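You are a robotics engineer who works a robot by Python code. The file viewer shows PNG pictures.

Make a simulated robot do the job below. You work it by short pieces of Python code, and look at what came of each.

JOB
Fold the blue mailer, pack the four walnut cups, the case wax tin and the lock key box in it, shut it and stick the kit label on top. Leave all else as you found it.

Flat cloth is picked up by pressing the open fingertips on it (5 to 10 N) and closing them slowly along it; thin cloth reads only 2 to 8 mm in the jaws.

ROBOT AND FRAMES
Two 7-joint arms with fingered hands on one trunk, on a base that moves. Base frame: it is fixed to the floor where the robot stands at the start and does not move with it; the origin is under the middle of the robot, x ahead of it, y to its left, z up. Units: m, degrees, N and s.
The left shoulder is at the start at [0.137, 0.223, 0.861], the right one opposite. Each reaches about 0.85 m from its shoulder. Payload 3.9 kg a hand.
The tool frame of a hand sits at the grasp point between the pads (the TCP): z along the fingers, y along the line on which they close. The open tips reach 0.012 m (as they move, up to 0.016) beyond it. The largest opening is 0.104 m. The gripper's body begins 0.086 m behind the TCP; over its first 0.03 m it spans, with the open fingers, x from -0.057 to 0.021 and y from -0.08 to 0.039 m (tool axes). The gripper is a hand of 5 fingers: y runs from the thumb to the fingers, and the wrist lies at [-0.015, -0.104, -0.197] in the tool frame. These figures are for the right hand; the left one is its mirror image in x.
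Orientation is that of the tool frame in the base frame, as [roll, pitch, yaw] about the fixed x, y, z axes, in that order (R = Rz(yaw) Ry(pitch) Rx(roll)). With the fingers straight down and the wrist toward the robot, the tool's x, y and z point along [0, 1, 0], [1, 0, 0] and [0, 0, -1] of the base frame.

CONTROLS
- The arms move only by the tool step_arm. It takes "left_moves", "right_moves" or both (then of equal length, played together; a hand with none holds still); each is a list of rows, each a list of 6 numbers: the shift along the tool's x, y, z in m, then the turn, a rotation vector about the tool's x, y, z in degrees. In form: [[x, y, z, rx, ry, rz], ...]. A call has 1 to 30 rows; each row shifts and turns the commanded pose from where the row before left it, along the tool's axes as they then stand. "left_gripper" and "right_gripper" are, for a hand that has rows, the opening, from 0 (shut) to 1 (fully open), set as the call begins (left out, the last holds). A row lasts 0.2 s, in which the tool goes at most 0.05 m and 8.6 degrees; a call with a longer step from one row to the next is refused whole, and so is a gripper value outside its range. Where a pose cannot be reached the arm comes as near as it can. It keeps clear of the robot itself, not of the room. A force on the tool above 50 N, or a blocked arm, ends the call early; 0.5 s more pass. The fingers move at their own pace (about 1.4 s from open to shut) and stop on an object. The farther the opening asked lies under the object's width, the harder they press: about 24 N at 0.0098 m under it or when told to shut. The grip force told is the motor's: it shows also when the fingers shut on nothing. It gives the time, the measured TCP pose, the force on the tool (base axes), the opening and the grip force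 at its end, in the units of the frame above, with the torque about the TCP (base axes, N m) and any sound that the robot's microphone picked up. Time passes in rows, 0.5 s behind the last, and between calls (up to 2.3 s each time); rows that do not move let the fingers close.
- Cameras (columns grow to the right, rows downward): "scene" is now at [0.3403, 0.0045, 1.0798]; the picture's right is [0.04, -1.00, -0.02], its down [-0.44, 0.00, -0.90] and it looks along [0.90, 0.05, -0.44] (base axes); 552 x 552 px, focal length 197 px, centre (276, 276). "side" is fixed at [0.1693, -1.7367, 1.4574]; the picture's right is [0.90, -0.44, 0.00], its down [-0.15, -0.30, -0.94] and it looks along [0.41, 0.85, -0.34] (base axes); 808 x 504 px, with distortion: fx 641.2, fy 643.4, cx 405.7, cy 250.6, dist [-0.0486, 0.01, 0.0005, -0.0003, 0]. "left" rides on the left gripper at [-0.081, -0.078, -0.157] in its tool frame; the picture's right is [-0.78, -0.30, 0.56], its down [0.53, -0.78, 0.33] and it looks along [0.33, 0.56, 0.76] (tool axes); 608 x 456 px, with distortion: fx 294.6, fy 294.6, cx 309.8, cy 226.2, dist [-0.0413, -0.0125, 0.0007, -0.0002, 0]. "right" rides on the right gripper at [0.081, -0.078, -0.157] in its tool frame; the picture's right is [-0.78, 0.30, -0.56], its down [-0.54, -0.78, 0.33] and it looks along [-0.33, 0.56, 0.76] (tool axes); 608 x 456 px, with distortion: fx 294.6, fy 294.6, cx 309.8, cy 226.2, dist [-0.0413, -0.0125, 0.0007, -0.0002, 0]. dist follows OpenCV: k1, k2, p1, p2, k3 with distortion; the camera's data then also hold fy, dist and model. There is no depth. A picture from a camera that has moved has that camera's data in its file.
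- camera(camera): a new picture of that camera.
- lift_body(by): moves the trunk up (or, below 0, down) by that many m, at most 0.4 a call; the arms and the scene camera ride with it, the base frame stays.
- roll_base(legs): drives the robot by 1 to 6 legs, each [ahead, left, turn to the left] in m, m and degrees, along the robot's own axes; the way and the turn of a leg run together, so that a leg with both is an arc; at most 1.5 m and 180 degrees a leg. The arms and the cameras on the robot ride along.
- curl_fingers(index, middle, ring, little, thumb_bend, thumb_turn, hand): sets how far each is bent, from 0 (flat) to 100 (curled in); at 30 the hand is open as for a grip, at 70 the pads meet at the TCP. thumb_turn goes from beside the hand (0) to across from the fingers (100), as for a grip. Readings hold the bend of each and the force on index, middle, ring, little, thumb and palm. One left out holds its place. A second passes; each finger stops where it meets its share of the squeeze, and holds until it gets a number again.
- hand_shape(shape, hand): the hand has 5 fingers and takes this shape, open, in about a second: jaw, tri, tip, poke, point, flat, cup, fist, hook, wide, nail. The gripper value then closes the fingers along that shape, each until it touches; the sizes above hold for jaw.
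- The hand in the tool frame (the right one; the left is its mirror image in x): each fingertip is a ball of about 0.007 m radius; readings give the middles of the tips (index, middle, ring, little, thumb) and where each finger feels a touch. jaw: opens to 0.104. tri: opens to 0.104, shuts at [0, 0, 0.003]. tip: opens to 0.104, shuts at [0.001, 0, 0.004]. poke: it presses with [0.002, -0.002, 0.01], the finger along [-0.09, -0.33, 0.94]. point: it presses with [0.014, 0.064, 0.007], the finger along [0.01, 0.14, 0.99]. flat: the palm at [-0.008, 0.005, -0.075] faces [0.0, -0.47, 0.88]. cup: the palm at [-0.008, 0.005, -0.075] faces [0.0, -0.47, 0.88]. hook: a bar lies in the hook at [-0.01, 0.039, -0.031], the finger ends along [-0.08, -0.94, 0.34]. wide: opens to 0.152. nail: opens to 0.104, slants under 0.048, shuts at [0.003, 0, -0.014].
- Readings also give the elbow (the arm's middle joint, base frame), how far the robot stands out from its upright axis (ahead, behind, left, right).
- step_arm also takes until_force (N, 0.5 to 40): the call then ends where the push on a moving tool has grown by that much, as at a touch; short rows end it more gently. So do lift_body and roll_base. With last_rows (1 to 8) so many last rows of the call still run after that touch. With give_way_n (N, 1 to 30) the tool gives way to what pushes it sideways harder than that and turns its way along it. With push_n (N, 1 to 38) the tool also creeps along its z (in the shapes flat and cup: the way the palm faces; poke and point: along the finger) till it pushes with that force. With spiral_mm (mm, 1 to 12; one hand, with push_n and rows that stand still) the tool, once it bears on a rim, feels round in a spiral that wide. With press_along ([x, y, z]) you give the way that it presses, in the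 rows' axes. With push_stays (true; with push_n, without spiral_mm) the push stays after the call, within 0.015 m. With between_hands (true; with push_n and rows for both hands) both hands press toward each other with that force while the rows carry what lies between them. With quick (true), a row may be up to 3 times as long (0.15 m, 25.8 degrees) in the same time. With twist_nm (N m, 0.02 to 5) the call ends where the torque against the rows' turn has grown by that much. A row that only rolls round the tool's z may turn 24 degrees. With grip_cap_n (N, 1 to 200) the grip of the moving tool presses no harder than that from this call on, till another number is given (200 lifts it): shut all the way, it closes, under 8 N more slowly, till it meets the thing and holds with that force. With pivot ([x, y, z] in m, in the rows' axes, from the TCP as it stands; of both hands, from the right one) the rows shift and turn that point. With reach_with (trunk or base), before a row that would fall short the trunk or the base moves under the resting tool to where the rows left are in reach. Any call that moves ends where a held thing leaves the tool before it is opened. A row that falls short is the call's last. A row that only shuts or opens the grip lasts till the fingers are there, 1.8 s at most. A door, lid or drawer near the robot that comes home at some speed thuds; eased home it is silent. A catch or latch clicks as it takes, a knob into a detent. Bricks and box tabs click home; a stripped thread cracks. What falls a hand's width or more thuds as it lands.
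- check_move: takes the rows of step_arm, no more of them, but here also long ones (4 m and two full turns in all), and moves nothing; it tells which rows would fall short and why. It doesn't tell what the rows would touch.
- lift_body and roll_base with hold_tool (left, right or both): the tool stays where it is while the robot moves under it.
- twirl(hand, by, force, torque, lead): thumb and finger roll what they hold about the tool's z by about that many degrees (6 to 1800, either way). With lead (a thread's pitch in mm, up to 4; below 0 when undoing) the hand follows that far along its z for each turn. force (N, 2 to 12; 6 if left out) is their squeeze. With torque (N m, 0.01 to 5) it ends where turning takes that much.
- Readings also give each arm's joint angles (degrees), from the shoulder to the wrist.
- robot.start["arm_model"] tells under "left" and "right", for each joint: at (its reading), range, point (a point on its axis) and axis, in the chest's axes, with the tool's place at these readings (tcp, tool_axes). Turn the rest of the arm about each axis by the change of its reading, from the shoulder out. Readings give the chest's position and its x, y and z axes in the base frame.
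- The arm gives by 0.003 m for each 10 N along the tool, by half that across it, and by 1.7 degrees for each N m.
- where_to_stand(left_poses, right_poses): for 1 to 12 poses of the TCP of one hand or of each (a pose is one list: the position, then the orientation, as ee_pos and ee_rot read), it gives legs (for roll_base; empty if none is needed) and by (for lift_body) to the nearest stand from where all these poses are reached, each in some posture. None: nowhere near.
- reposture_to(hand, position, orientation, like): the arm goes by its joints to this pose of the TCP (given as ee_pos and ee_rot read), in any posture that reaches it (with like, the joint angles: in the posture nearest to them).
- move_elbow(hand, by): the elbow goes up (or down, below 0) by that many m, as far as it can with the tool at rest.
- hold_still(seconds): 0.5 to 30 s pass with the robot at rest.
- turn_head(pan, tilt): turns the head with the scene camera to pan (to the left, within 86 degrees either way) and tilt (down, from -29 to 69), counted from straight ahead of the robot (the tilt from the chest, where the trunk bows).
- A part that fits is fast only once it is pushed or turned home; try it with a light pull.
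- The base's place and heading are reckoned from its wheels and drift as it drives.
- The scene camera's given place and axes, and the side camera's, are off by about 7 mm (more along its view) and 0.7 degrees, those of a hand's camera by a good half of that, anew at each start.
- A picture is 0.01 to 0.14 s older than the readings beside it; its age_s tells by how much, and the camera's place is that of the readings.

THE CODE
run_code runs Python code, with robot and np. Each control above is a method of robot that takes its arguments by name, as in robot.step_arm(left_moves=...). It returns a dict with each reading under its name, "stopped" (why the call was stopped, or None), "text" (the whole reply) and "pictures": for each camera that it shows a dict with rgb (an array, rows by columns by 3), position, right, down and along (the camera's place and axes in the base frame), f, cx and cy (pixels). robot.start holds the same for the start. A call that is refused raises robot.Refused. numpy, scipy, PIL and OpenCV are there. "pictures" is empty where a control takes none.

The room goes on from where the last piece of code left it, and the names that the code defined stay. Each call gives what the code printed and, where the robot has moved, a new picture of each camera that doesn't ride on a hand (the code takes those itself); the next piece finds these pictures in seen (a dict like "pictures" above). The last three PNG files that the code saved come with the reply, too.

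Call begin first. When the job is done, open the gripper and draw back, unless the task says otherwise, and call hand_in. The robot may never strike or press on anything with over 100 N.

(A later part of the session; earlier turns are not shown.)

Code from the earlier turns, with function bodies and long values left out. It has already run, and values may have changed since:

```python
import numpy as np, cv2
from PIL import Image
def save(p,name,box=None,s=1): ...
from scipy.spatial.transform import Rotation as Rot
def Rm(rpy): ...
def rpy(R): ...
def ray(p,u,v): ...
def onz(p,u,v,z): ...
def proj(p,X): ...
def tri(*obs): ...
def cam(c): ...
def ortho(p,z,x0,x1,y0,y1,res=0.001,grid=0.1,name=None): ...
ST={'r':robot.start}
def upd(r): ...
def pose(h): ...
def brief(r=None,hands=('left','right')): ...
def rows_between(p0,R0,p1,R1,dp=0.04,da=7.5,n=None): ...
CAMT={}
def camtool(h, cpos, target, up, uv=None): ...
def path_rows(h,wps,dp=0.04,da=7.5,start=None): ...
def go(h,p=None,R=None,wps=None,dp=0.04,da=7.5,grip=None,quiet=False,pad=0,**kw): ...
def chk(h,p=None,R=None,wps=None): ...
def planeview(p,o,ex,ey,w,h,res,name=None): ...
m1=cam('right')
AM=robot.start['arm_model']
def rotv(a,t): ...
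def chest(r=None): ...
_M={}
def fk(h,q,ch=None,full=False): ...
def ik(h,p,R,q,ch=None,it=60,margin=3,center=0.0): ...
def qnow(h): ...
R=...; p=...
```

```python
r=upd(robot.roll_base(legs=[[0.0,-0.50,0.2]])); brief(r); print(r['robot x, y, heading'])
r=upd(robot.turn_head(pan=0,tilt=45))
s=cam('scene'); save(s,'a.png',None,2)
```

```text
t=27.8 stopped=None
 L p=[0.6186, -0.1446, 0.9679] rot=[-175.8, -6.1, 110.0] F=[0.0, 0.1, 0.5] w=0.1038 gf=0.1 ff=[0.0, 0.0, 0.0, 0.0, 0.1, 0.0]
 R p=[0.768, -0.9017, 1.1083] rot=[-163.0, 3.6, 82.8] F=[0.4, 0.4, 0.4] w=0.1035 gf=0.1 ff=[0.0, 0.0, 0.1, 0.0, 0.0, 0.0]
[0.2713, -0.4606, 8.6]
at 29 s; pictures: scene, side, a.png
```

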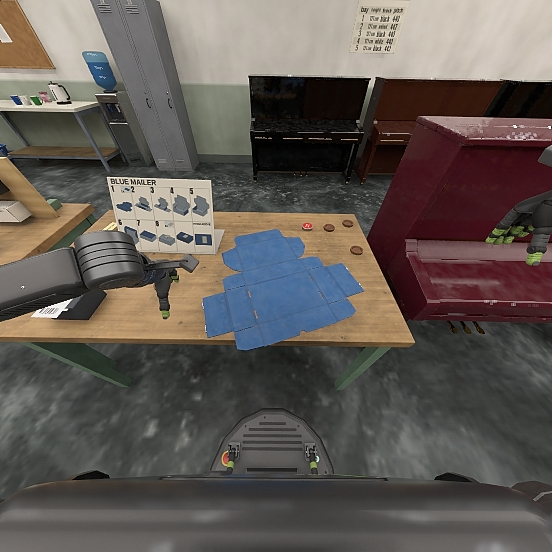

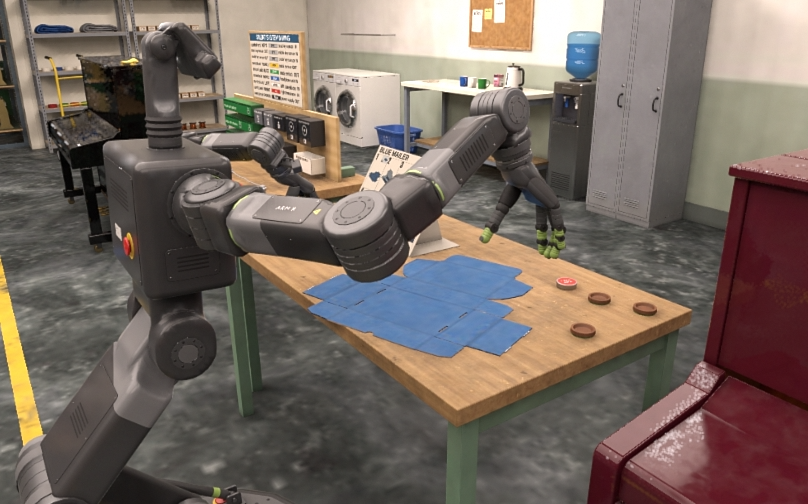

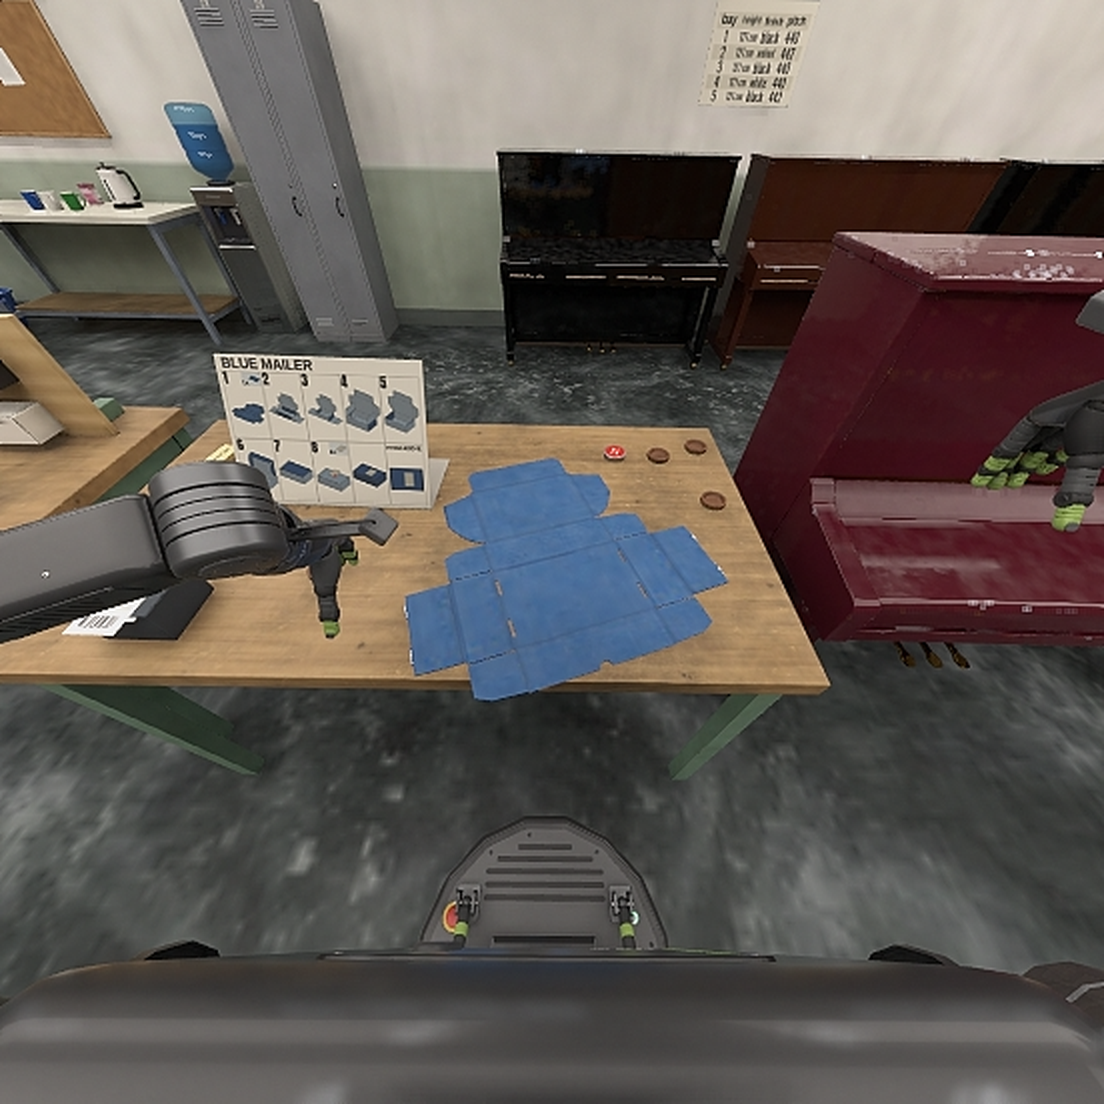

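```python
WH=8.5; WO=np.array([0.632,-0.407,0.777])
def Rz(a): return rotv([0,0,1],np.radians(a))
def Ry(a): return rotv([0,1,0],np.radians(a))
def Rx(a): return rotv([1,0,0],np.radians(a))
def W(x,y=None,z=None):
    v=np.array(x if y is None else [x,y,z],float); return WO+v@Rz(WH).T
def iW(p): return (np.array(p,float)-WO)@Rz(WH)
DOWN=np.array([[0,1,0],[1,0,0],[0,0,-1.]])
def WR(yaw=0,pitch=0,roll=0):
    # fingers down, then: pitch>0 swings the fingers forward, roll about work x, yaw about z
    return Rz(WH+yaw)@Rx(roll)@Ry(-pitch)@DOWN
def wortho(p,z=0.002,x0=-0.15,x1=0.65,y0=-0.45,y1=0.45,res=0.0008,grid=0.05,name='a.png'):
    im=planeview(p,W(x1,y1,z),Rz(WH)@[0,-1,0],Rz(WH)@[-1,0,0],y1-y0,x1-x0,res); im=np.ascontiguousarray(im)
    if grid:
        ov=im.copy()
        for x in np.arange(np.ceil(x0/grid)*grid,x1,grid):
            r_=int(round((x1-x)/res)); cv2.line(ov,(0,r_),(im.shape[1],r_),(255,255,0),1)
            for I in (im,ov): cv2.putText(I,'%.2f'%x,(2,r_-2),0,0.45,(255,255,255),1)
        for y in np.arange(np.ceil(y0/grid)*grid,y1,grid):
            c_=int(round((y1-y)/res)); cv2.line(ov,(c_,0),(c_,im.shape[0]),(255,255,0),1)
            for I in (im,ov): cv2.putText(I,'%.2f'%y,(c_+2,12),0,0.45,(255,255,255),1)
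        im=cv2.addWeighted(im,0.72,ov,0.28,0)
    if name: Image.fromarray(im).save(name)
    return im
wortho(s)
pR,RR=W(0.05,-0.22,0.28),WR(20,10)
for q0 in (qnow('right'),[80,60,-70,110,80,-95,20]):
    print(ik('right',pR,RR,q0,center=1))
q,_,_=ik('right',pR,RR,[80,60,-70,110,80,-95,20],center=1)
go('right',pR,RR)
print(qnow('right'))
```

```text
(array([ 108.7849,   52.8627,  -90.1876,   87.2   ,  -75.9518,   73.3323, -168.9839]), np.float64(0.1108243757661473), np.float64(22.50839952948668))
(array([ 81.7325,  71.0428, -61.0113, 133.5288,  68.598 , -71.0169,  44.0971]), np.float64(3.550669982254497e-05), np.float64(0.006673017732826461))
t=31.8 stopped=None
 R p=[0.7124, -0.6168, 1.058] rot=[170.1, -0.2, 118.5] F=[0.0, -0.6, -0.1] w=0.1035 gf=0.1 ff=[0.0, 0.1, 0.1, 0.0, 0.1, 0.0]
  right joints allow a turn about the tool's z of: [330.0, -20.0]
[  93.4   73.1  -74.6  134.  -110.6   66.6 -134.1]
at 32 s; pictures: scene, side, a.png
```

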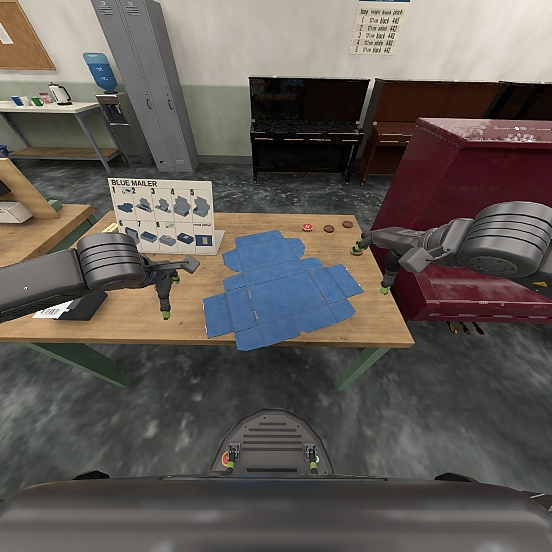

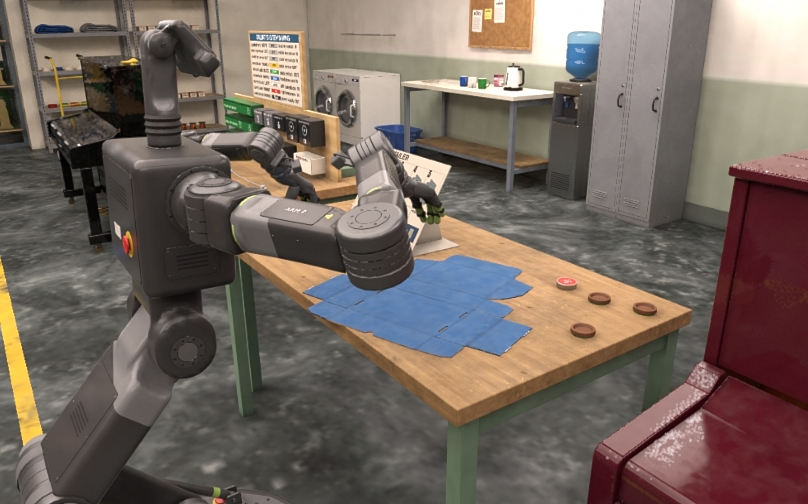

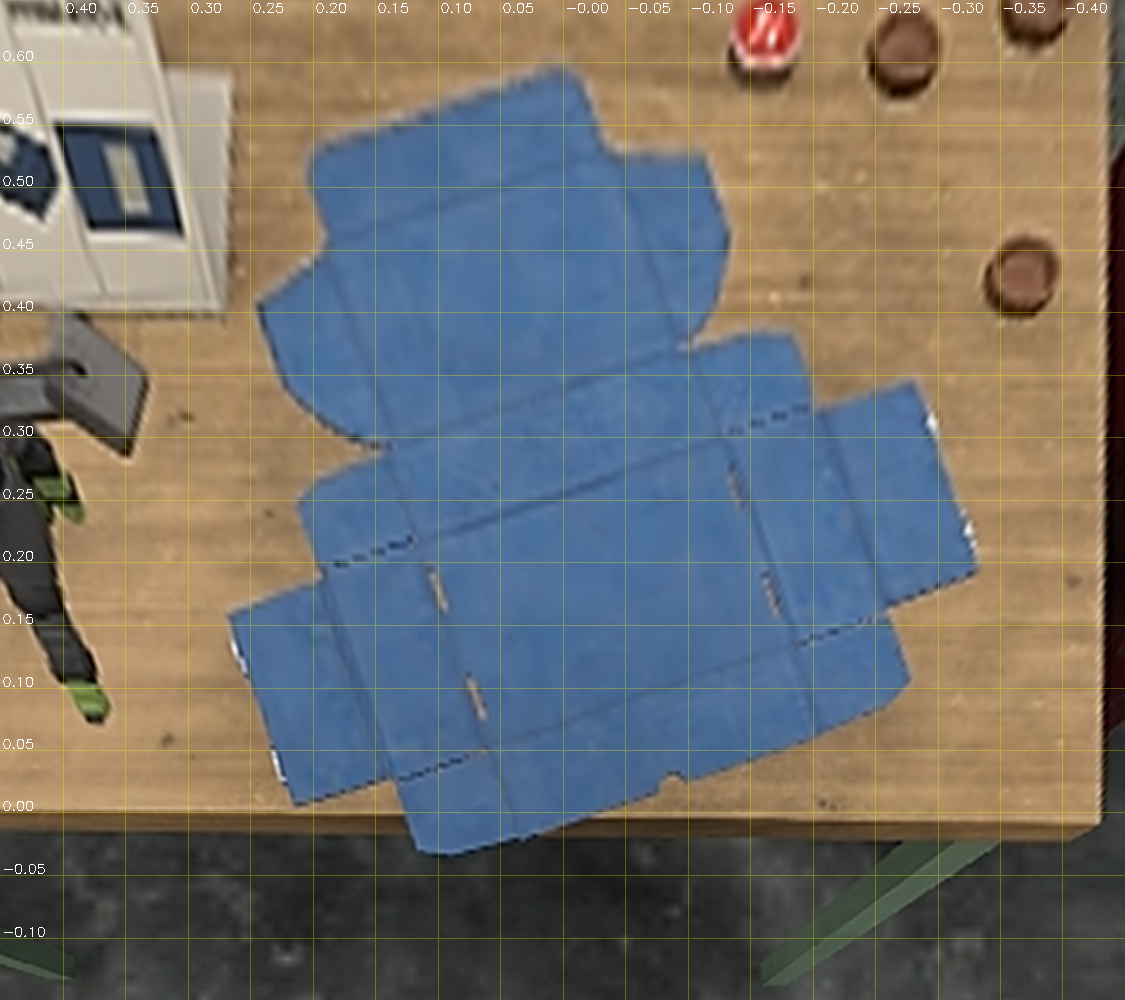

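```python
pR,RR=W(0.15,-0.22,0.32),WR(20,20)
go('right',pR,RR)
q=qnow('right'); q2=q.copy(); q2[4]+=180; q2[5]*=-1; q2[6]+=180; print(q,q2)
try:
    r=upd(robot.reposture_to(hand='right',position=list(map(float,pR)),orientation=list(map(float,rpy(RR))),like=list(map(float,q2)))); brief(r); print(qnow('right'))
except robot.Refused as e: print('refused',e)
```

```text
t=32.8 stopped=None
 R p=[0.8142, -0.6019, 1.0975] rot=[160.0, 0.2, 118.7] F=[0.2, -0.9, 0.4] w=0.1035 gf=0.0 ff=[0.0, 0.1, 0.0, 0.0, 0.1, 0.0]
  right joints allow a turn about the tool's z of: [330.0, -20.0]
[  97.9   65.6  -78.4  117.9 -114.5   56.3 -139.7] [ 97.9  65.6 -78.4 117.9  65.5 -56.3  40.3]
t=38.8 stopped=None
 L p=[0.6176, -0.1435, 0.9677] rot=[-175.8, -6.0, 110.0] F=[-0.5, 0.3, 0.6] w=0.1038 gf=0.0 ff=[0.2, 0.0, 0.1, 0.1, 0.0, 0.0]
 R p=[0.8135, -0.6032, 1.0958] rot=[160.1, -0.1, 118.5] F=[-0.4, 0.8, -0.2] w=0.1035 gf=0.1 ff=[0.0, 0.0, 0.1, 0.0, 0.1, 0.1]
[ 92.2  65.4 -73.5 118.1  63.8 -57.3  40. ]
at 39 s; pictures: scene, side
```

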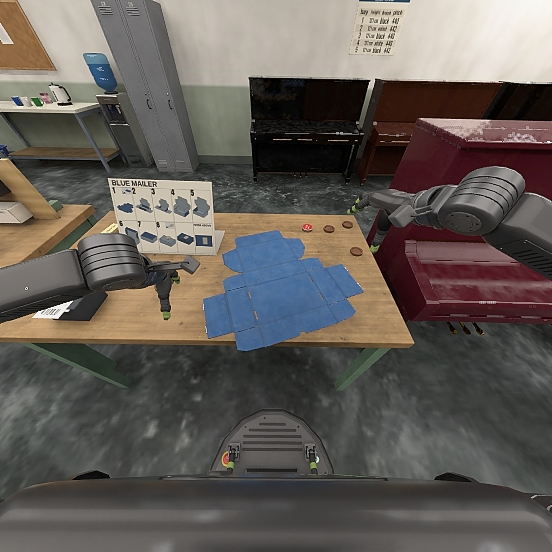

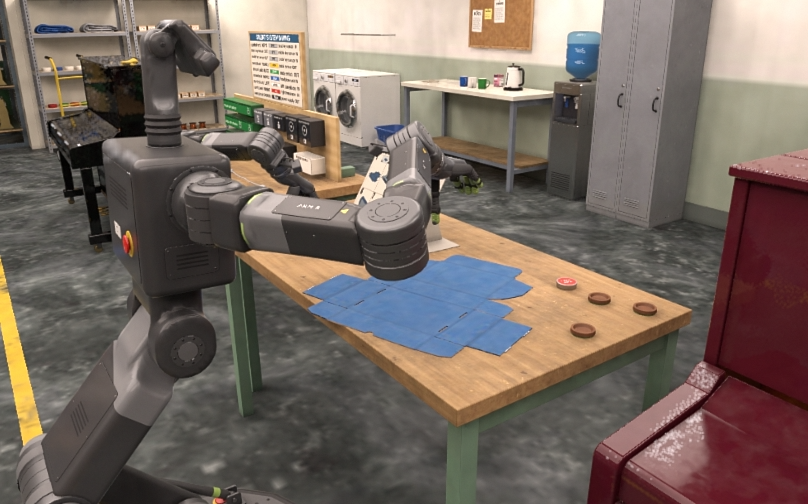

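```python
go('right',W(0.18,-0.12,0.25),WR(0,0))
p,R=camtool('left',W(0.12,0.17,0.30),W(0.18,-0.12,0.30),[0.3,0,1],(390,130)); print(iW(p),rpy(R))
chk('left',wps=[(W(0.05,0.2,0.22),None),(p,R)])
```

```text
t=40.3 stopped=None
 R p=[0.8279, -0.499, 1.0289] rot=[179.8, 0.1, 98.3] F=[0.1, -0.5, -0.2] w=0.1035 gf=0.1 ff=[0.1, 0.2, 0.0, 0.1, 0.0, 0.0]
  right joints allow a turn about the tool's z of: [130.0, -140.0]
[0.1726 0.013  0.199 ] [135.5937  51.1214  24.5271]
every row is in reach
left fingertips at the last pose, as now bent (base frame): [[0.844, -0.396, 1.004], [0.854, -0.393, 0.991], [0.866, -0.386, 0.98], [0.876, -0.364, 0.975], [0.755, -0.344, 0.949]]
at 40 s; pictures: scene, side
```

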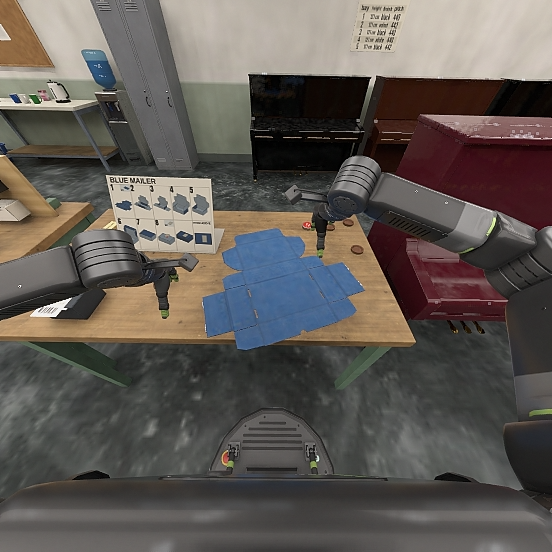

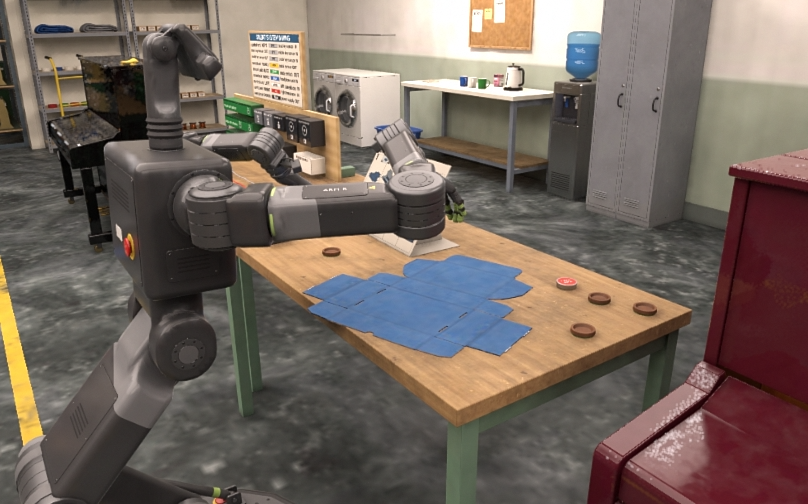

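```python
p,R=camtool('left',W(0.13,0.18,0.30),W(0.18,-0.12,0.30),[0.3,0,1],(390,130))
go('left',wps=[(W(0.05,0.2,0.22),None),(p,R)])
SH={};ims=[]
def shot(tag):
    c=cam('left'); r=ST['r']; SH[tag]=(np.array(r['right_fingertips']),r['right_bend'],c,pose('right'))
    print(tag,r['right_bend'],r['right_fingertips'])
    pr,Rr=pose('right')
    im=planeview(c,pr+Rr@[0,0.14,-0.22],-Rr[:,1],Rr[:,2],0.28,0.26,0.0006); im=np.ascontiguousarray(im)
    for y in np.arange(-0.1,0.14,0.05): cv2.line(im,(int((0.14-y)/0.0006),0),(int((0.14-y)/0.0006),500),(255,255,0),1)
    for z in np.arange(-0.2,0.04,0.05): cv2.line(im,(0,int((z+0.22)/0.0006)),(500,int((z+0.22)/0.0006)),(255,255,0),1)
    cv2.putText(im,tag,(5,20),0,0.7,(255,0,0),2); ims.append(im)
shot('jaw')
for shp in ('poke','point','flat','hook','nail'):
    upd(robot.hand_shape(shape=shp,hand='right')); shot(shp)
Image.fromarray(np.vstack([np.hstack(ims[:3]),np.hstack(ims[3:6])])).save('a.png')
save(SH['nail'][2],'b.png',None,2)
```

```text
t=43.7 stopped=None
 L p=[0.8054, -0.3602, 0.9743] rot=[135.5, 51.5, 22.3] F=[-0.1, 0.3, -1.5] w=0.1038 gf=0.1 ff=[0.0, 0.1, 0.1, 0.0, 0.0, 0.0]
  left joints allow a turn about the tool's z of: [40.0, -150.0]
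jaw [30.0, 30.0, 30.0, 30.0, 30.0, 97.0] [[0.0056, 0.0579, 0.0031], [-0.0107, 0.0591, 0.0039], [-0.0278, 0.0589, -0.0001], [-0.0432, 0.0566, -0.0186], [0.0008, -0.0589, 0.0014]]
poke [61.0, 91.0, 93.0, 93.0, 0.0, 7.0] [[0.0014, 0.0117, 0.0064], [-0.0089, -0.003, -0.0452], [-0.0256, -0.006, -0.0517], [-0.0392, -0.0082, -0.0573], [0.0364, 0.0388, -0.0308]]
point [27.0, 97.0, 98.0, 97.0, 100.0, 63.0] [[0.0137, 0.0641, -0.0008], [-0.0104, -0.0075, -0.0514], [-0.0246, -0.0095, -0.0599], [-0.0372, -0.0091, -0.0631], [0.0173, 0.0318, -0.0272]]
flat [3.0, 3.0, 9.0, 18.0, 33.0, 14.0] [[0.0117, 0.0943, -0.0221], [-0.0105, 0.103, -0.0164], [-0.032, 0.0887, -0.0147], [-0.054, 0.0652, -0.0271], [0.0395, 0.0557, -0.0475]]
hook [55.0, 48.0, 56.0, 64.0, 34.0, 18.0] [[0.0079, 0.0362, -0.015], [-0.0101, 0.0405, -0.0078], [-0.0273, 0.0335, -0.015], [-0.0482, 0.0246, -0.0294], [0.0486, 0.0502, -0.0423]]
nail [32.0, 90.0, 94.0, 94.0, 33.0, 94.0] [[0.002, 0.0562, 0.0032], [-0.0087, -0.0017, -0.0428], [-0.0246, -0.006, -0.0528], [-0.0379, -0.0074, -0.0577], [0.0058, -0.056, 0.0025]]
at 50 s; pictures: scene, side, a.png, b.png
```

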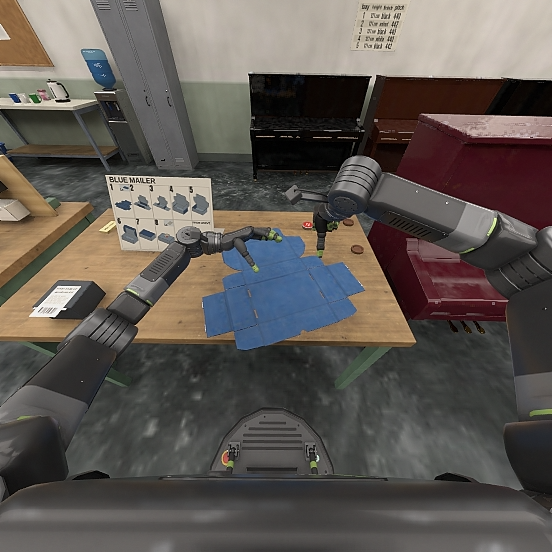

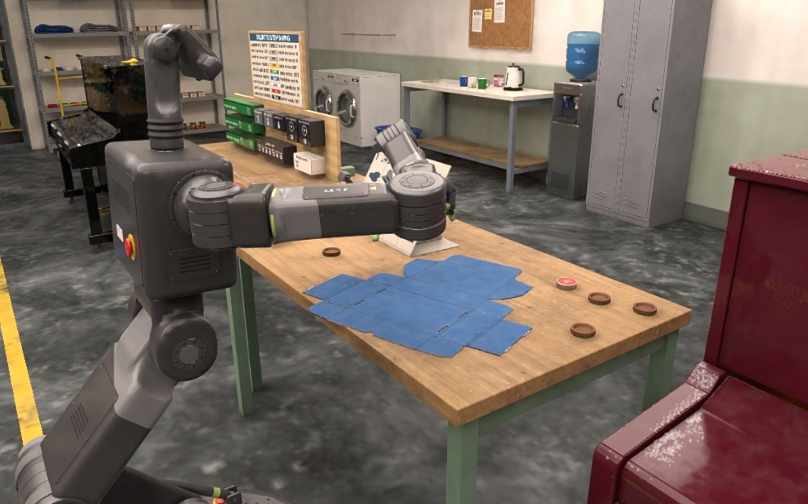

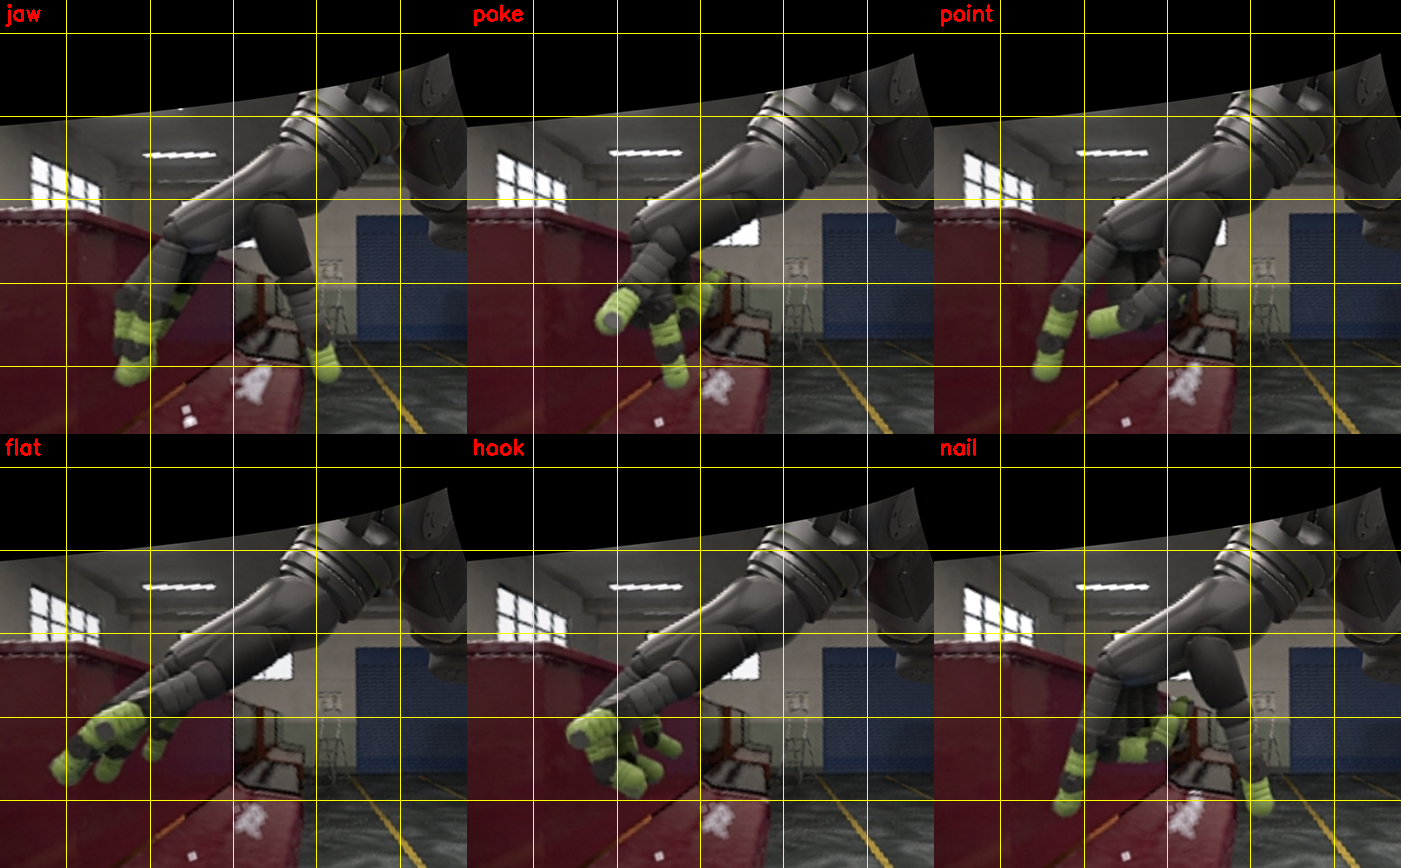

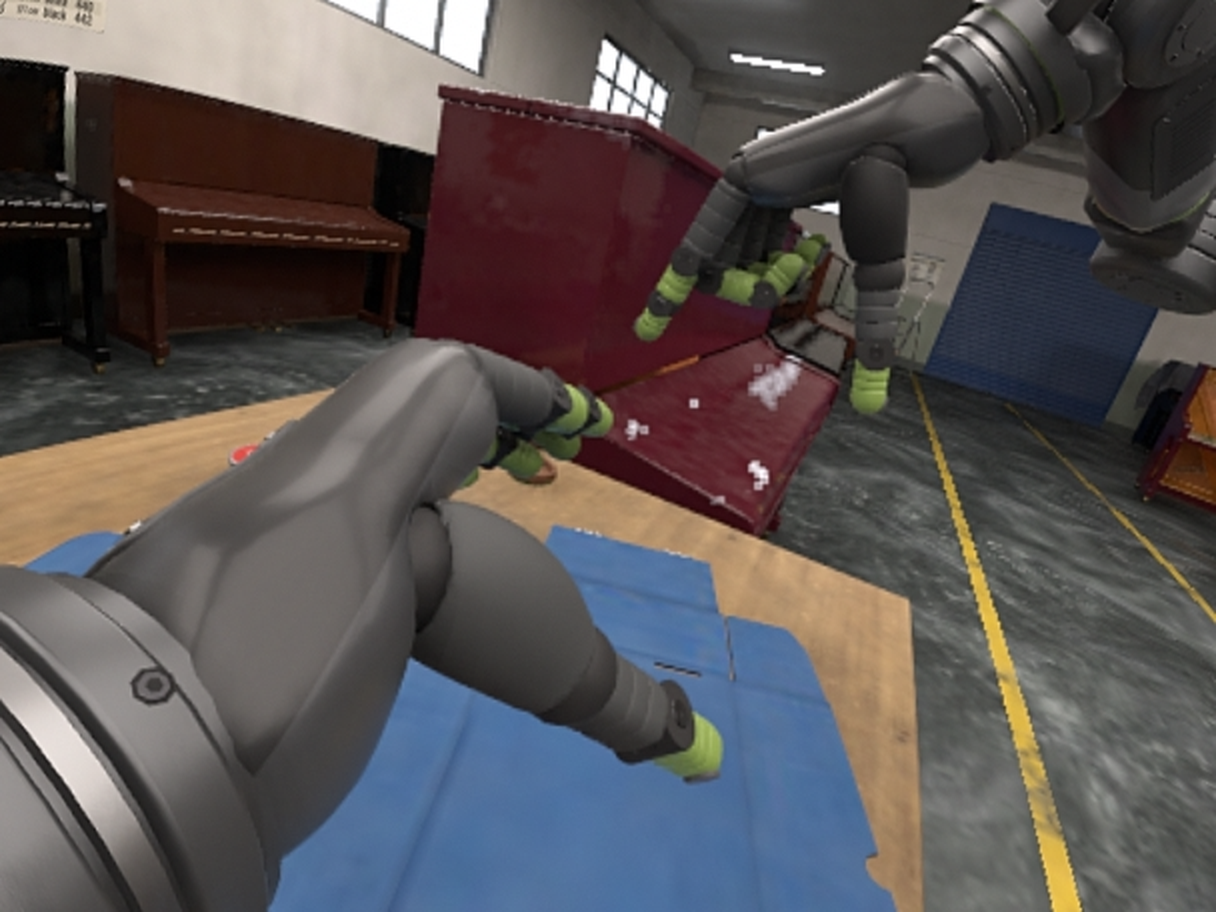

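```python
def unit(v): v=np.array(v,float); return v/np.linalg.norm(v)
def align(a_t,n_t,a_w,n_w):
    # tool rotation (base frame) that takes tool vectors a_t, n_t to work-frame directions a_w, n_w (first exact)
    def fr(a,n): a=unit(a); n=np.array(n,float); n=unit(n-a*(n@a)); return np.stack([a,n,np.cross(a,n)],1)
    return Rz(WH)@fr(a_w,n_w)@fr(a_t,n_t).T
HA,HN=np.array([0,0.6018,0.7986]),np.array([0,-0.7986,0.6018])
def HR(a,n): return align(HA,HN,a,n)
def dirv(az,el): az,el=np.radians([az,el]); return np.array([np.cos(el)*np.cos(az),np.cos(el)*np.sin(az),np.sin(el)])
def plan(h,wps,show=True):
    q=qnow(h); p,R=pose(h); out=[]
    for w in wps:
        p1=np.array(w[0],float) if w[0] is not None else p; R1=w[1] if w[1] is not None else R
        n=len(rows_between(p,R,p1,R1,0.05,12)); rv=Rot.from_matrix(R.T@R1).as_rotvec(); worst=0
        for i in range(1,n+1):
            q,ep,er=ik(h,p+(p1-p)*i/n,R@Rot.from_rotvec(rv*i/n).as_matrix(),q,it=25); worst=max(worst,ep+er*0.004)
        _,_,pts,_=fk(h,q,full=True)
        if show: print(' q',np.round(q),'err %.3f'%worst,'elbow',np.round(iW(pts[3]),3),'wrist',np.round(iW(pts[5]),3))
        p,R=p1,R1
    return q
go('right',W(0.18,-0.25,0.28),WR(0,0))
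upd(robot.hand_shape(shape='flat',hand='left'))
R=HR(dirv(-55,-20),[0,0,-1]); cp=W(-0.20,0.36,0.07); p=cp-R@CAMT['left'][0]
print(iW(p),[iW(p+R@np.array(t)) for t in ST['r']['left_fingertips']])
wps=[(W(0.0,0.25,0.2),R),(p,R)]
plan('left',wps); chk('left',wps=wps)
```

```text
t=51.7 stopped=None
 R p=[0.8477, -0.629, 1.0576] rot=[-179.6, -0.1, 98.4] F=[-0.5, -0.6, -0.1] w=0.1038 gf=0.0 ff=[0.0, 0.1, 0.1, 0.1, 0.1, 0.0]
  right joints allow a turn about the tool's z of: [140.0, -120.0]
[-0.0454  0.2842 -0.0194] [array([-0.0159,  0.2229,  0.0496]), array([0.0065, 0.2273, 0.0481]), array([0.0192, 0.2481, 0.0453]), array([0.0229, 0.2793, 0.0442]), array([-0.0722,  0.2401,  0.047 ])]
 q [ 66.  97. -81. 126. 158. -24. -84.] err 0.000 elbow [-0.36   0.547  0.394] wrist [-0.1    0.418  0.309]
 q [ -24.   68.  -13.  103.  159.  -34. -119.] err 0.073 elbow [-0.385  0.521  0.261] wrist [-0.145  0.452  0.089]
every row is in reach
left fingertips at the last pose, as now bent (base frame): [[0.583, -0.188, 0.827], [0.605, -0.18, 0.826], [0.614, -0.158, 0.823], [0.612, -0.126, 0.823], [0.524, -0.178, 0.825]]
at 53 s; pictures: scene, side
```

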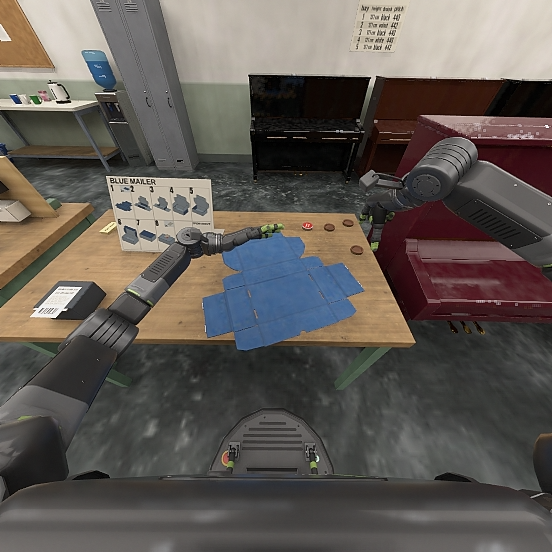

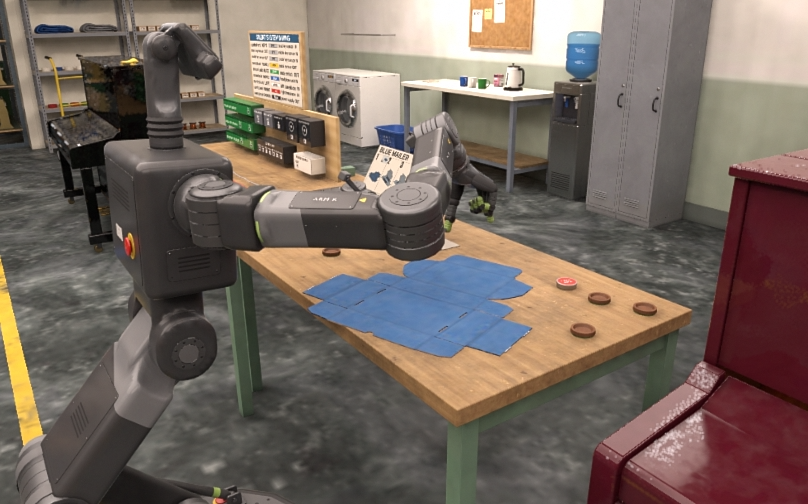

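```python
go('left',wps=wps); print(qnow('left'))
c=cam('left'); lowL=c
def upright(c,name=None,fov=100,w=1400,h=700,target=None,f=None):
    # re-render a picture with a level horizon, looking at target (work frame)
    a=unit(W(target)-c['position']) if target is not None else unit(c['along'])
    rr=unit(np.cross(a,[0,0,1])) if abs(a[2])<0.97 else unit(np.cross(a,Rz(WH)@[1,0,0])*np.sign(-a[2])); d=np.cross(a,rr)
    f=f or w/2/np.tan(np.radians(fov/2))
    o=c['position']+a-rr*(w/2/f)-d*(h/2/f)
    im=planeview(c,o,rr,d,(w-0.5)/f,(h-0.5)/f,1/f)
    v=dict(rgb=np.ascontiguousarray(im),position=c['position'],right=rr,down=d,along=a,f=f,cx=w/2,cy=h/2)
    if name: Image.fromarray(im).save(name)
    return v
upright(c,'a.png',80,target=(0.08,0.08,0.0));
```

```text
t=57.2 stopped=None
 L p=[0.5446, -0.1318, 0.7581] rot=[146.8, 0.0, 43.6] F=[-1.2, 0.1, -0.4] w=0.0001 gf=0.1 ff=[0.0, 0.0, 0.0, 0.0, 0.0, 0.0]
  left joints allow a turn about the tool's z of: [150.0, -110.0]
[-21.9  32.2  18.4 103.3 105.9 -63.5 -83.9]
at 57 s; pictures: scene, side, a.png
```

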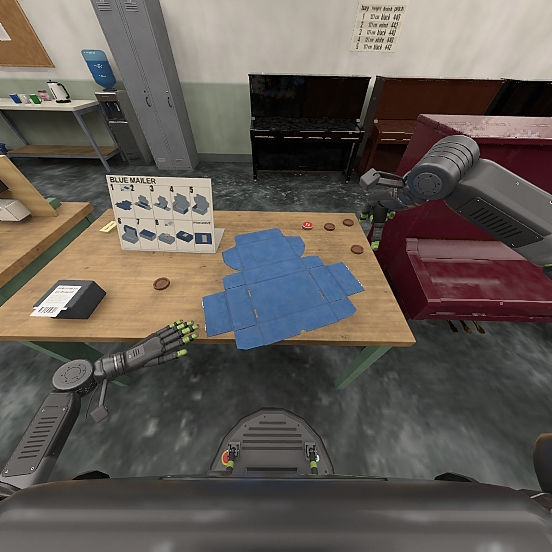

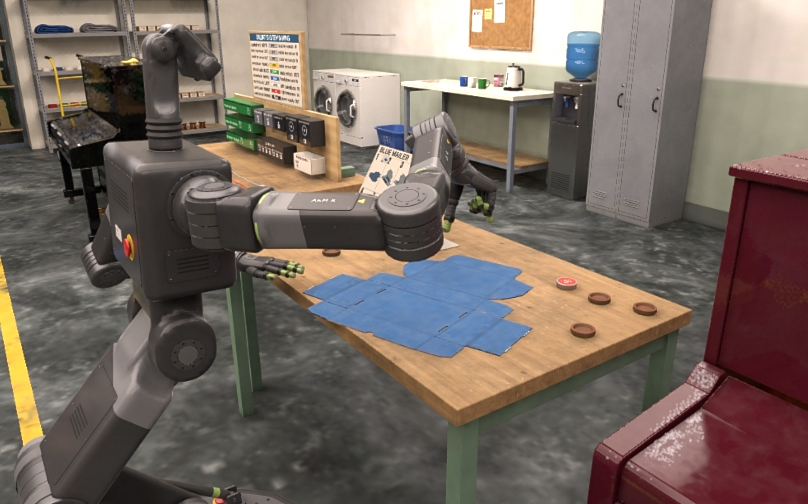

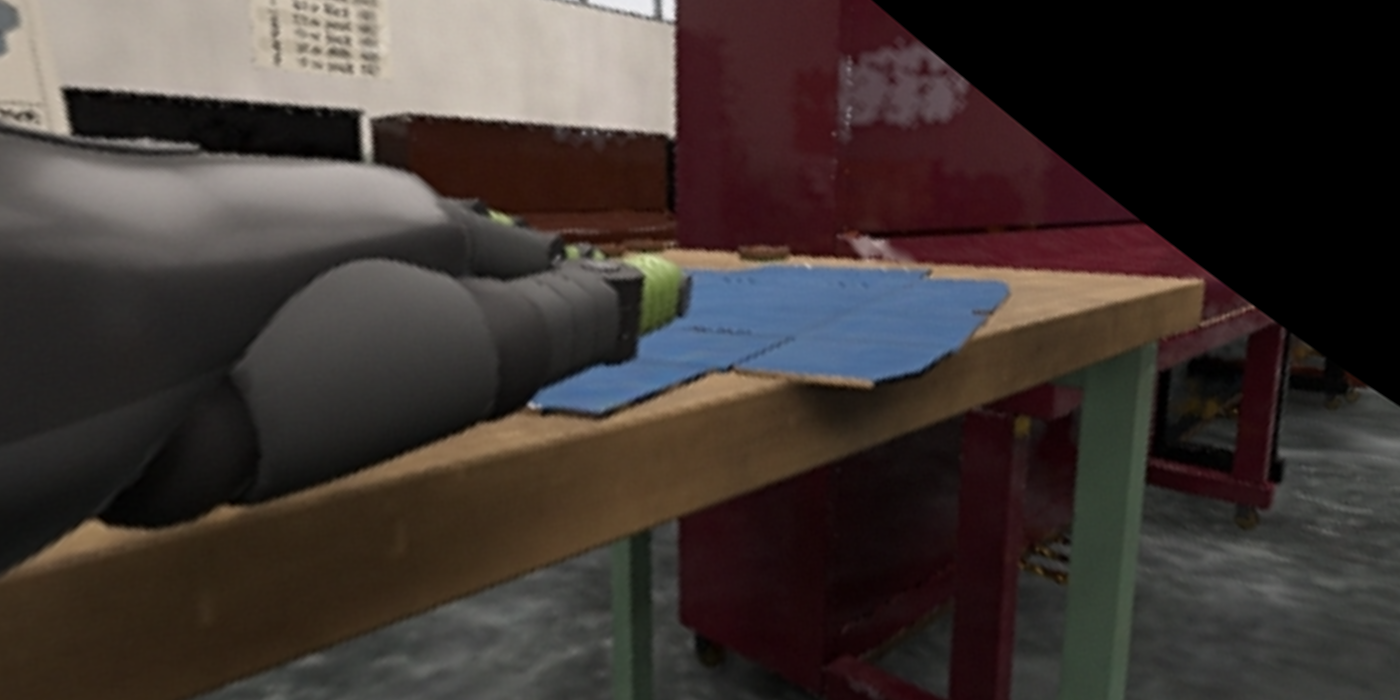

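```python
def tips(h,r=None):
    r=r or ST['r']; p=np.array(r[h+'_ee_pos']);R=Rm(r[h+'_ee_rot']); return np.array([iW(p+R@np.array(t)) for t in r[h+'_fingertips']])
go('left',W(-0.03,0.33,0.2),HR(dirv(-40,-40),[0,0,-1]))
upd(robot.hand_shape(shape='jaw',hand='right'))
go('right',W(0.30,-0.36,0.05),WR(0,0),grip=1.0) if False else None
go('right',W(0.09,-0.36,0.05),WR(0,0),grip=1.0)
print(tips('right'))
r=go('right',W(0.09,-0.36,0.0),WR(0,0),dp=0.003,until_force=3)
print(r['text']); print(tips('right'))
```

```text
t=59.0 stopped=None
 L p=[0.5544, -0.0844, 0.9782] rot=[166.9, -0.1, 58.3] F=[-0.4, 0.1, -0.8] w=0.0001 gf=0.1 ff=[0.0, 0.0, 0.0, 0.0, 0.0, 0.0]
  left joints allow a turn about the tool's z of: [180.0, -40.0]
t=62.5 stopped=None
 R p=[0.7775, -0.7488, 0.8271] rot=[179.7, 0.0, 98.9] F=[-0.4, -0.8, -0.2] w=0.1015 gf=0.0 ff=[0.0, 0.1, 0.0, 0.0, 0.0, 0.0]
  right joints allow a turn about the tool's z of: [140.0, -190.0]
[[ 0.1521 -0.353   0.0477]
 [ 0.1529 -0.3702  0.0466]
 [ 0.1538 -0.3861  0.0505]
 [ 0.1518 -0.4033  0.0698]
 [ 0.0325 -0.3586  0.0475]]
t=65.8 stopped=stopped in row 14 (right hand): the force on the tool changed by as much as was asked; the commanded pose now lies on the row's line, as far along as the tool got
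 R p=[0.7756, -0.7487, 0.7919] rot=[179.7, -0.1, 98.2] F=[-1.0, 0.5, -0.3] w=0.1015 gf=0.1 ff=[0.0, 0.2, 0.0, 0.0, 0.1, 0.0]
  right joints allow a turn about the tool's z of: [140.0, -20.0] | stopped in row 14 (right hand): the force on the tool changed by as much as was asked; the commanded pose now lies on the row's line, as far along as the tool got
t: 65.8
left_ee_pos: [0.5541, -0.0847, 0.9782]
left_ee_rot: [166.9, -0.1, 58.3]
left_wrist_force: [0.3, -0.3, -0.5]
left_torque: [0.02, 0.01, 0.03]
left_grip_width: 0.0001
left_finger_force: 0.1
left_shape: flat
left_bend: [0.0, 0.0, 0.0, 0.0, 70.0, 0.0]
left_finger forces: [0.0, 0.0, 0.0, 0.0, 0.1, 0.0]
left_fingertips: [[-0.0118, 0.0958, -0.0244], [0.0101, 0.1056, -0.0194], [0.033, 0.0967, -0.0243], [0.0554, 0.076, -0.0357], [-0.0412, 0.0559, -0.0469]]
left_joint angles: [-25.4, 61.7, 42.3, 130.0, 93.3, -66.3, -19.8]
left_elbow: [0.1602, 0.0425, 1.0301]
right_ee_pos: [0.7756, -0.7487, 0.7919]
right_ee_rot: [179.7, -0.1, 98.2]
right_wrist_force: [-1.0, 0.5, -0.3]
right_torque: [0.03, 0.0, 0.0]
right_grip_width: 0.1015
right_finger_force: 0.1
right_shape: jaw
right_bend: [31.0, 30.0, 30.0, 29.0, 30.0, 97.0]
right_finger forces: [0.0, 0.2, 0.0, 0.0, 0.1, 0.0]
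right_fingertips: [[0.0061, 0.0588, 0.0027], [-0.0111, 0.0594, 0.0038], [-0.027, 0.0602, -0.0001], [-0.0442, 0.0582, -0.0194], [0.0014, -0.0609, 0.0023]]
right_joint angles: [60.6, 73.2, -85.0, 108.4, 38.9, -43.0, 58.1]
right_elbow: [0.4687, -0.9709, 1.1046]
right joints allow a turn about the tool's z of: [140.0, -20.0]
trunk travel left (down, up): [-0.279, 0.112]
robot x, y, heading: [0.2713, -0.4607, 8.6]
stands out: [0.534, 0.38, 0.591, 0.598]
chest position: [0.252, -0.4655, 1.1641]
chest axes: [[0.9876, 0.1499, -0.0466], [-0.15, 0.9887, 0.0], [0.0461, 0.007, 0.9989]]
head pan, tilt: [0.0, 45.0]
stopped in row 14 (right hand): the force on the tool changed by as much as was asked; the commanded pose now lies on the row's line, as far along as the tool got
[[ 0.1504 -0.3534  0.0125]
 [ 0.1509 -0.3706  0.0114]
 [ 0.1516 -0.3865  0.0153]
 [ 0.1494 -0.4037  0.0345]
 [ 0.0306 -0.3574  0.0123]]
at 66 s; pictures: scene, side
```

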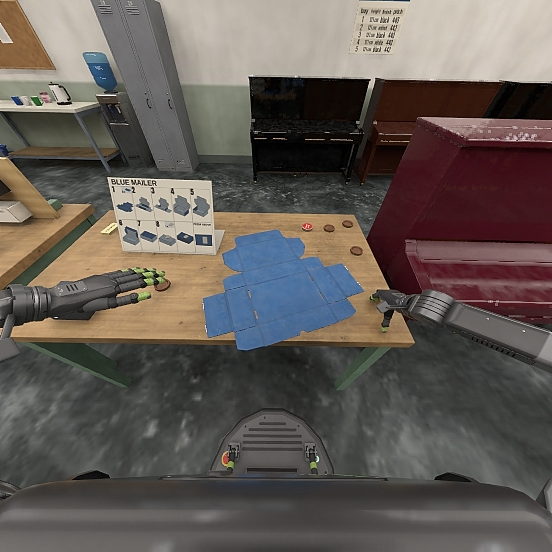

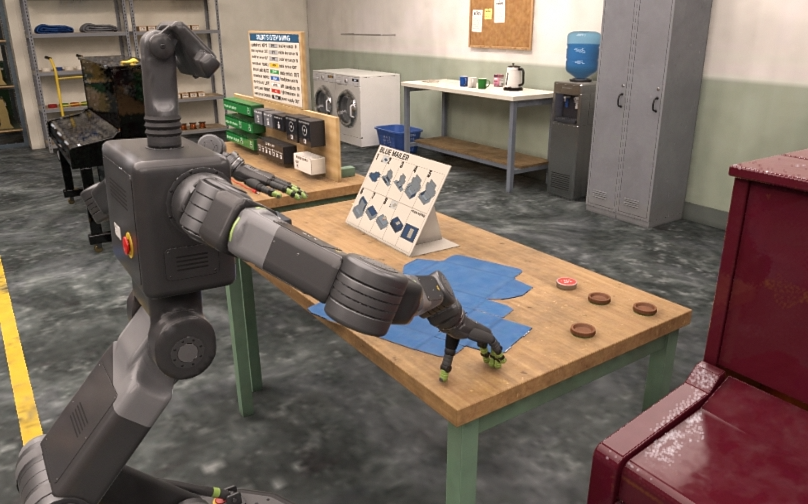

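```python
def rel(h,d,n=1,pad=2,quiet=True,**kw):
    p,R=pose(h); dd=R.T@(Rz(WH)@np.array(d,float))/n
    r=upd(robot.step_arm(**{h+'_moves':[[float(x) for x in dd]+[0,0,0]]*n+[[0.0]*6]*pad},**kw))
    if not quiet: brief(r,(h,))
    return r
for i in range(4):
    r=rel('right',(0,0,-0.001),pad=3); print(iW(r['right_ee_pos']),r['right_wrist_force'],r['right_finger forces'],tips('right')[[0,1,2,4],2])
print(r['text'])
```

```text
[ 0.091  -0.3594  0.0144] [-1.0, -0.6, 2.0] [0.0, 2.2, 0.1, 0.0, 0.0, 0.1] [0.0123 0.0112 0.0151 0.0121]
[ 0.0923 -0.3601  0.0151] [-0.6, -0.7, 2.1] [0.0, 2.6, 0.0, 0.1, 0.0, 0.0] [0.0131 0.012  0.0159 0.0127]
[ 0.0922 -0.3601  0.0147] [-1.5, 0.0, 5.0] [0.0, 4.6, 0.1, 0.0, 0.0, 0.0] [0.0128 0.0117 0.0157 0.0122]
[ 0.0923 -0.3602  0.0149] [-0.7, -0.8, 5.6] [0.0, 6.1, 0.0, 0.1, 0.0, 0.0] [0.0133 0.0123 0.0162 0.0121]
t: 69.8
left_ee_pos: [0.5515, -0.0842, 0.9784]
left_ee_rot: [166.9, -0.1, 58.3]
left_wrist_force: [0.2, 0.5, -0.3]
left_mean force: [0.26, -0.02, -0.07]
left_torque: [0.01, 0.02, -0.02]
left_grip_width: 0.0001
left_finger_force: 0.1
left_shape: flat
left_bend: [0.0, 0.0, 0.0, 0.0, 70.0, 0.0]
left_finger forces: [0.0, 0.1, 0.0, 0.1, 0.0, 0.1]
left_fingertips: [[-0.0118, 0.0958, -0.0244], [0.0101, 0.1056, -0.0194], [0.033, 0.0967, -0.0243], [0.0554, 0.076, -0.0357], [-0.0412, 0.0559, -0.0469]]
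left_joint angles: [-25.4, 61.7, 42.3, 130.0, 93.3, -66.3, -19.8]
left_elbow: [0.1602, 0.0425, 1.0301]
right_ee_pos: [0.7765, -0.7496, 0.7919]
right_ee_rot: [178.9, 0.2, 98.3]
right_wrist_force: [-0.7, -0.8, 5.6]
right_mean force: [-0.41, -1.09, 5.09]
right_torque: [0.0, -0.39, -0.05]
right_grip_width: 0.1015
right_finger_force: 0.2
right_shape: jaw
right_bend: [31.0, 30.0, 30.0, 29.0, 30.0, 97.0]
right_finger forces: [0.0, 6.1, 0.0, 0.1, 0.0, 0.0]
right_fingertips: [[0.0061, 0.0588, 0.0027], [-0.0111, 0.0594, 0.0038], [-0.027, 0.0602, -0.0001], [-0.0442, 0.0582, -0.0194], [-0.0002, -0.0592, 0.0017]]
right_touch: [-, [-0.0092, 0.062, 0.0127], -, -, -]
right_joint angles: [60.0, 73.2, -84.9, 108.4, 37.3, -42.5, 59.2]
right_elbow: [0.4716, -0.9687, 1.1028]
right joints allow a turn about the tool's z of: [140.0, -20.0]
trunk travel left (down, up): [-0.279, 0.112]
robot x, y, heading: [0.2713, -0.4607, 8.6]
stands out: [0.533, 0.38, 0.591, 0.598]
chest position: [0.2515, -0.4668, 1.164]
chest axes: [[0.9877, 0.1498, -0.0457], [-0.15, 0.9887, -0.0003], [0.0451, 0.0072, 0.999]]
head pan, tilt: [0.0, 45.0]
at 70 s; pictures: scene, side
```

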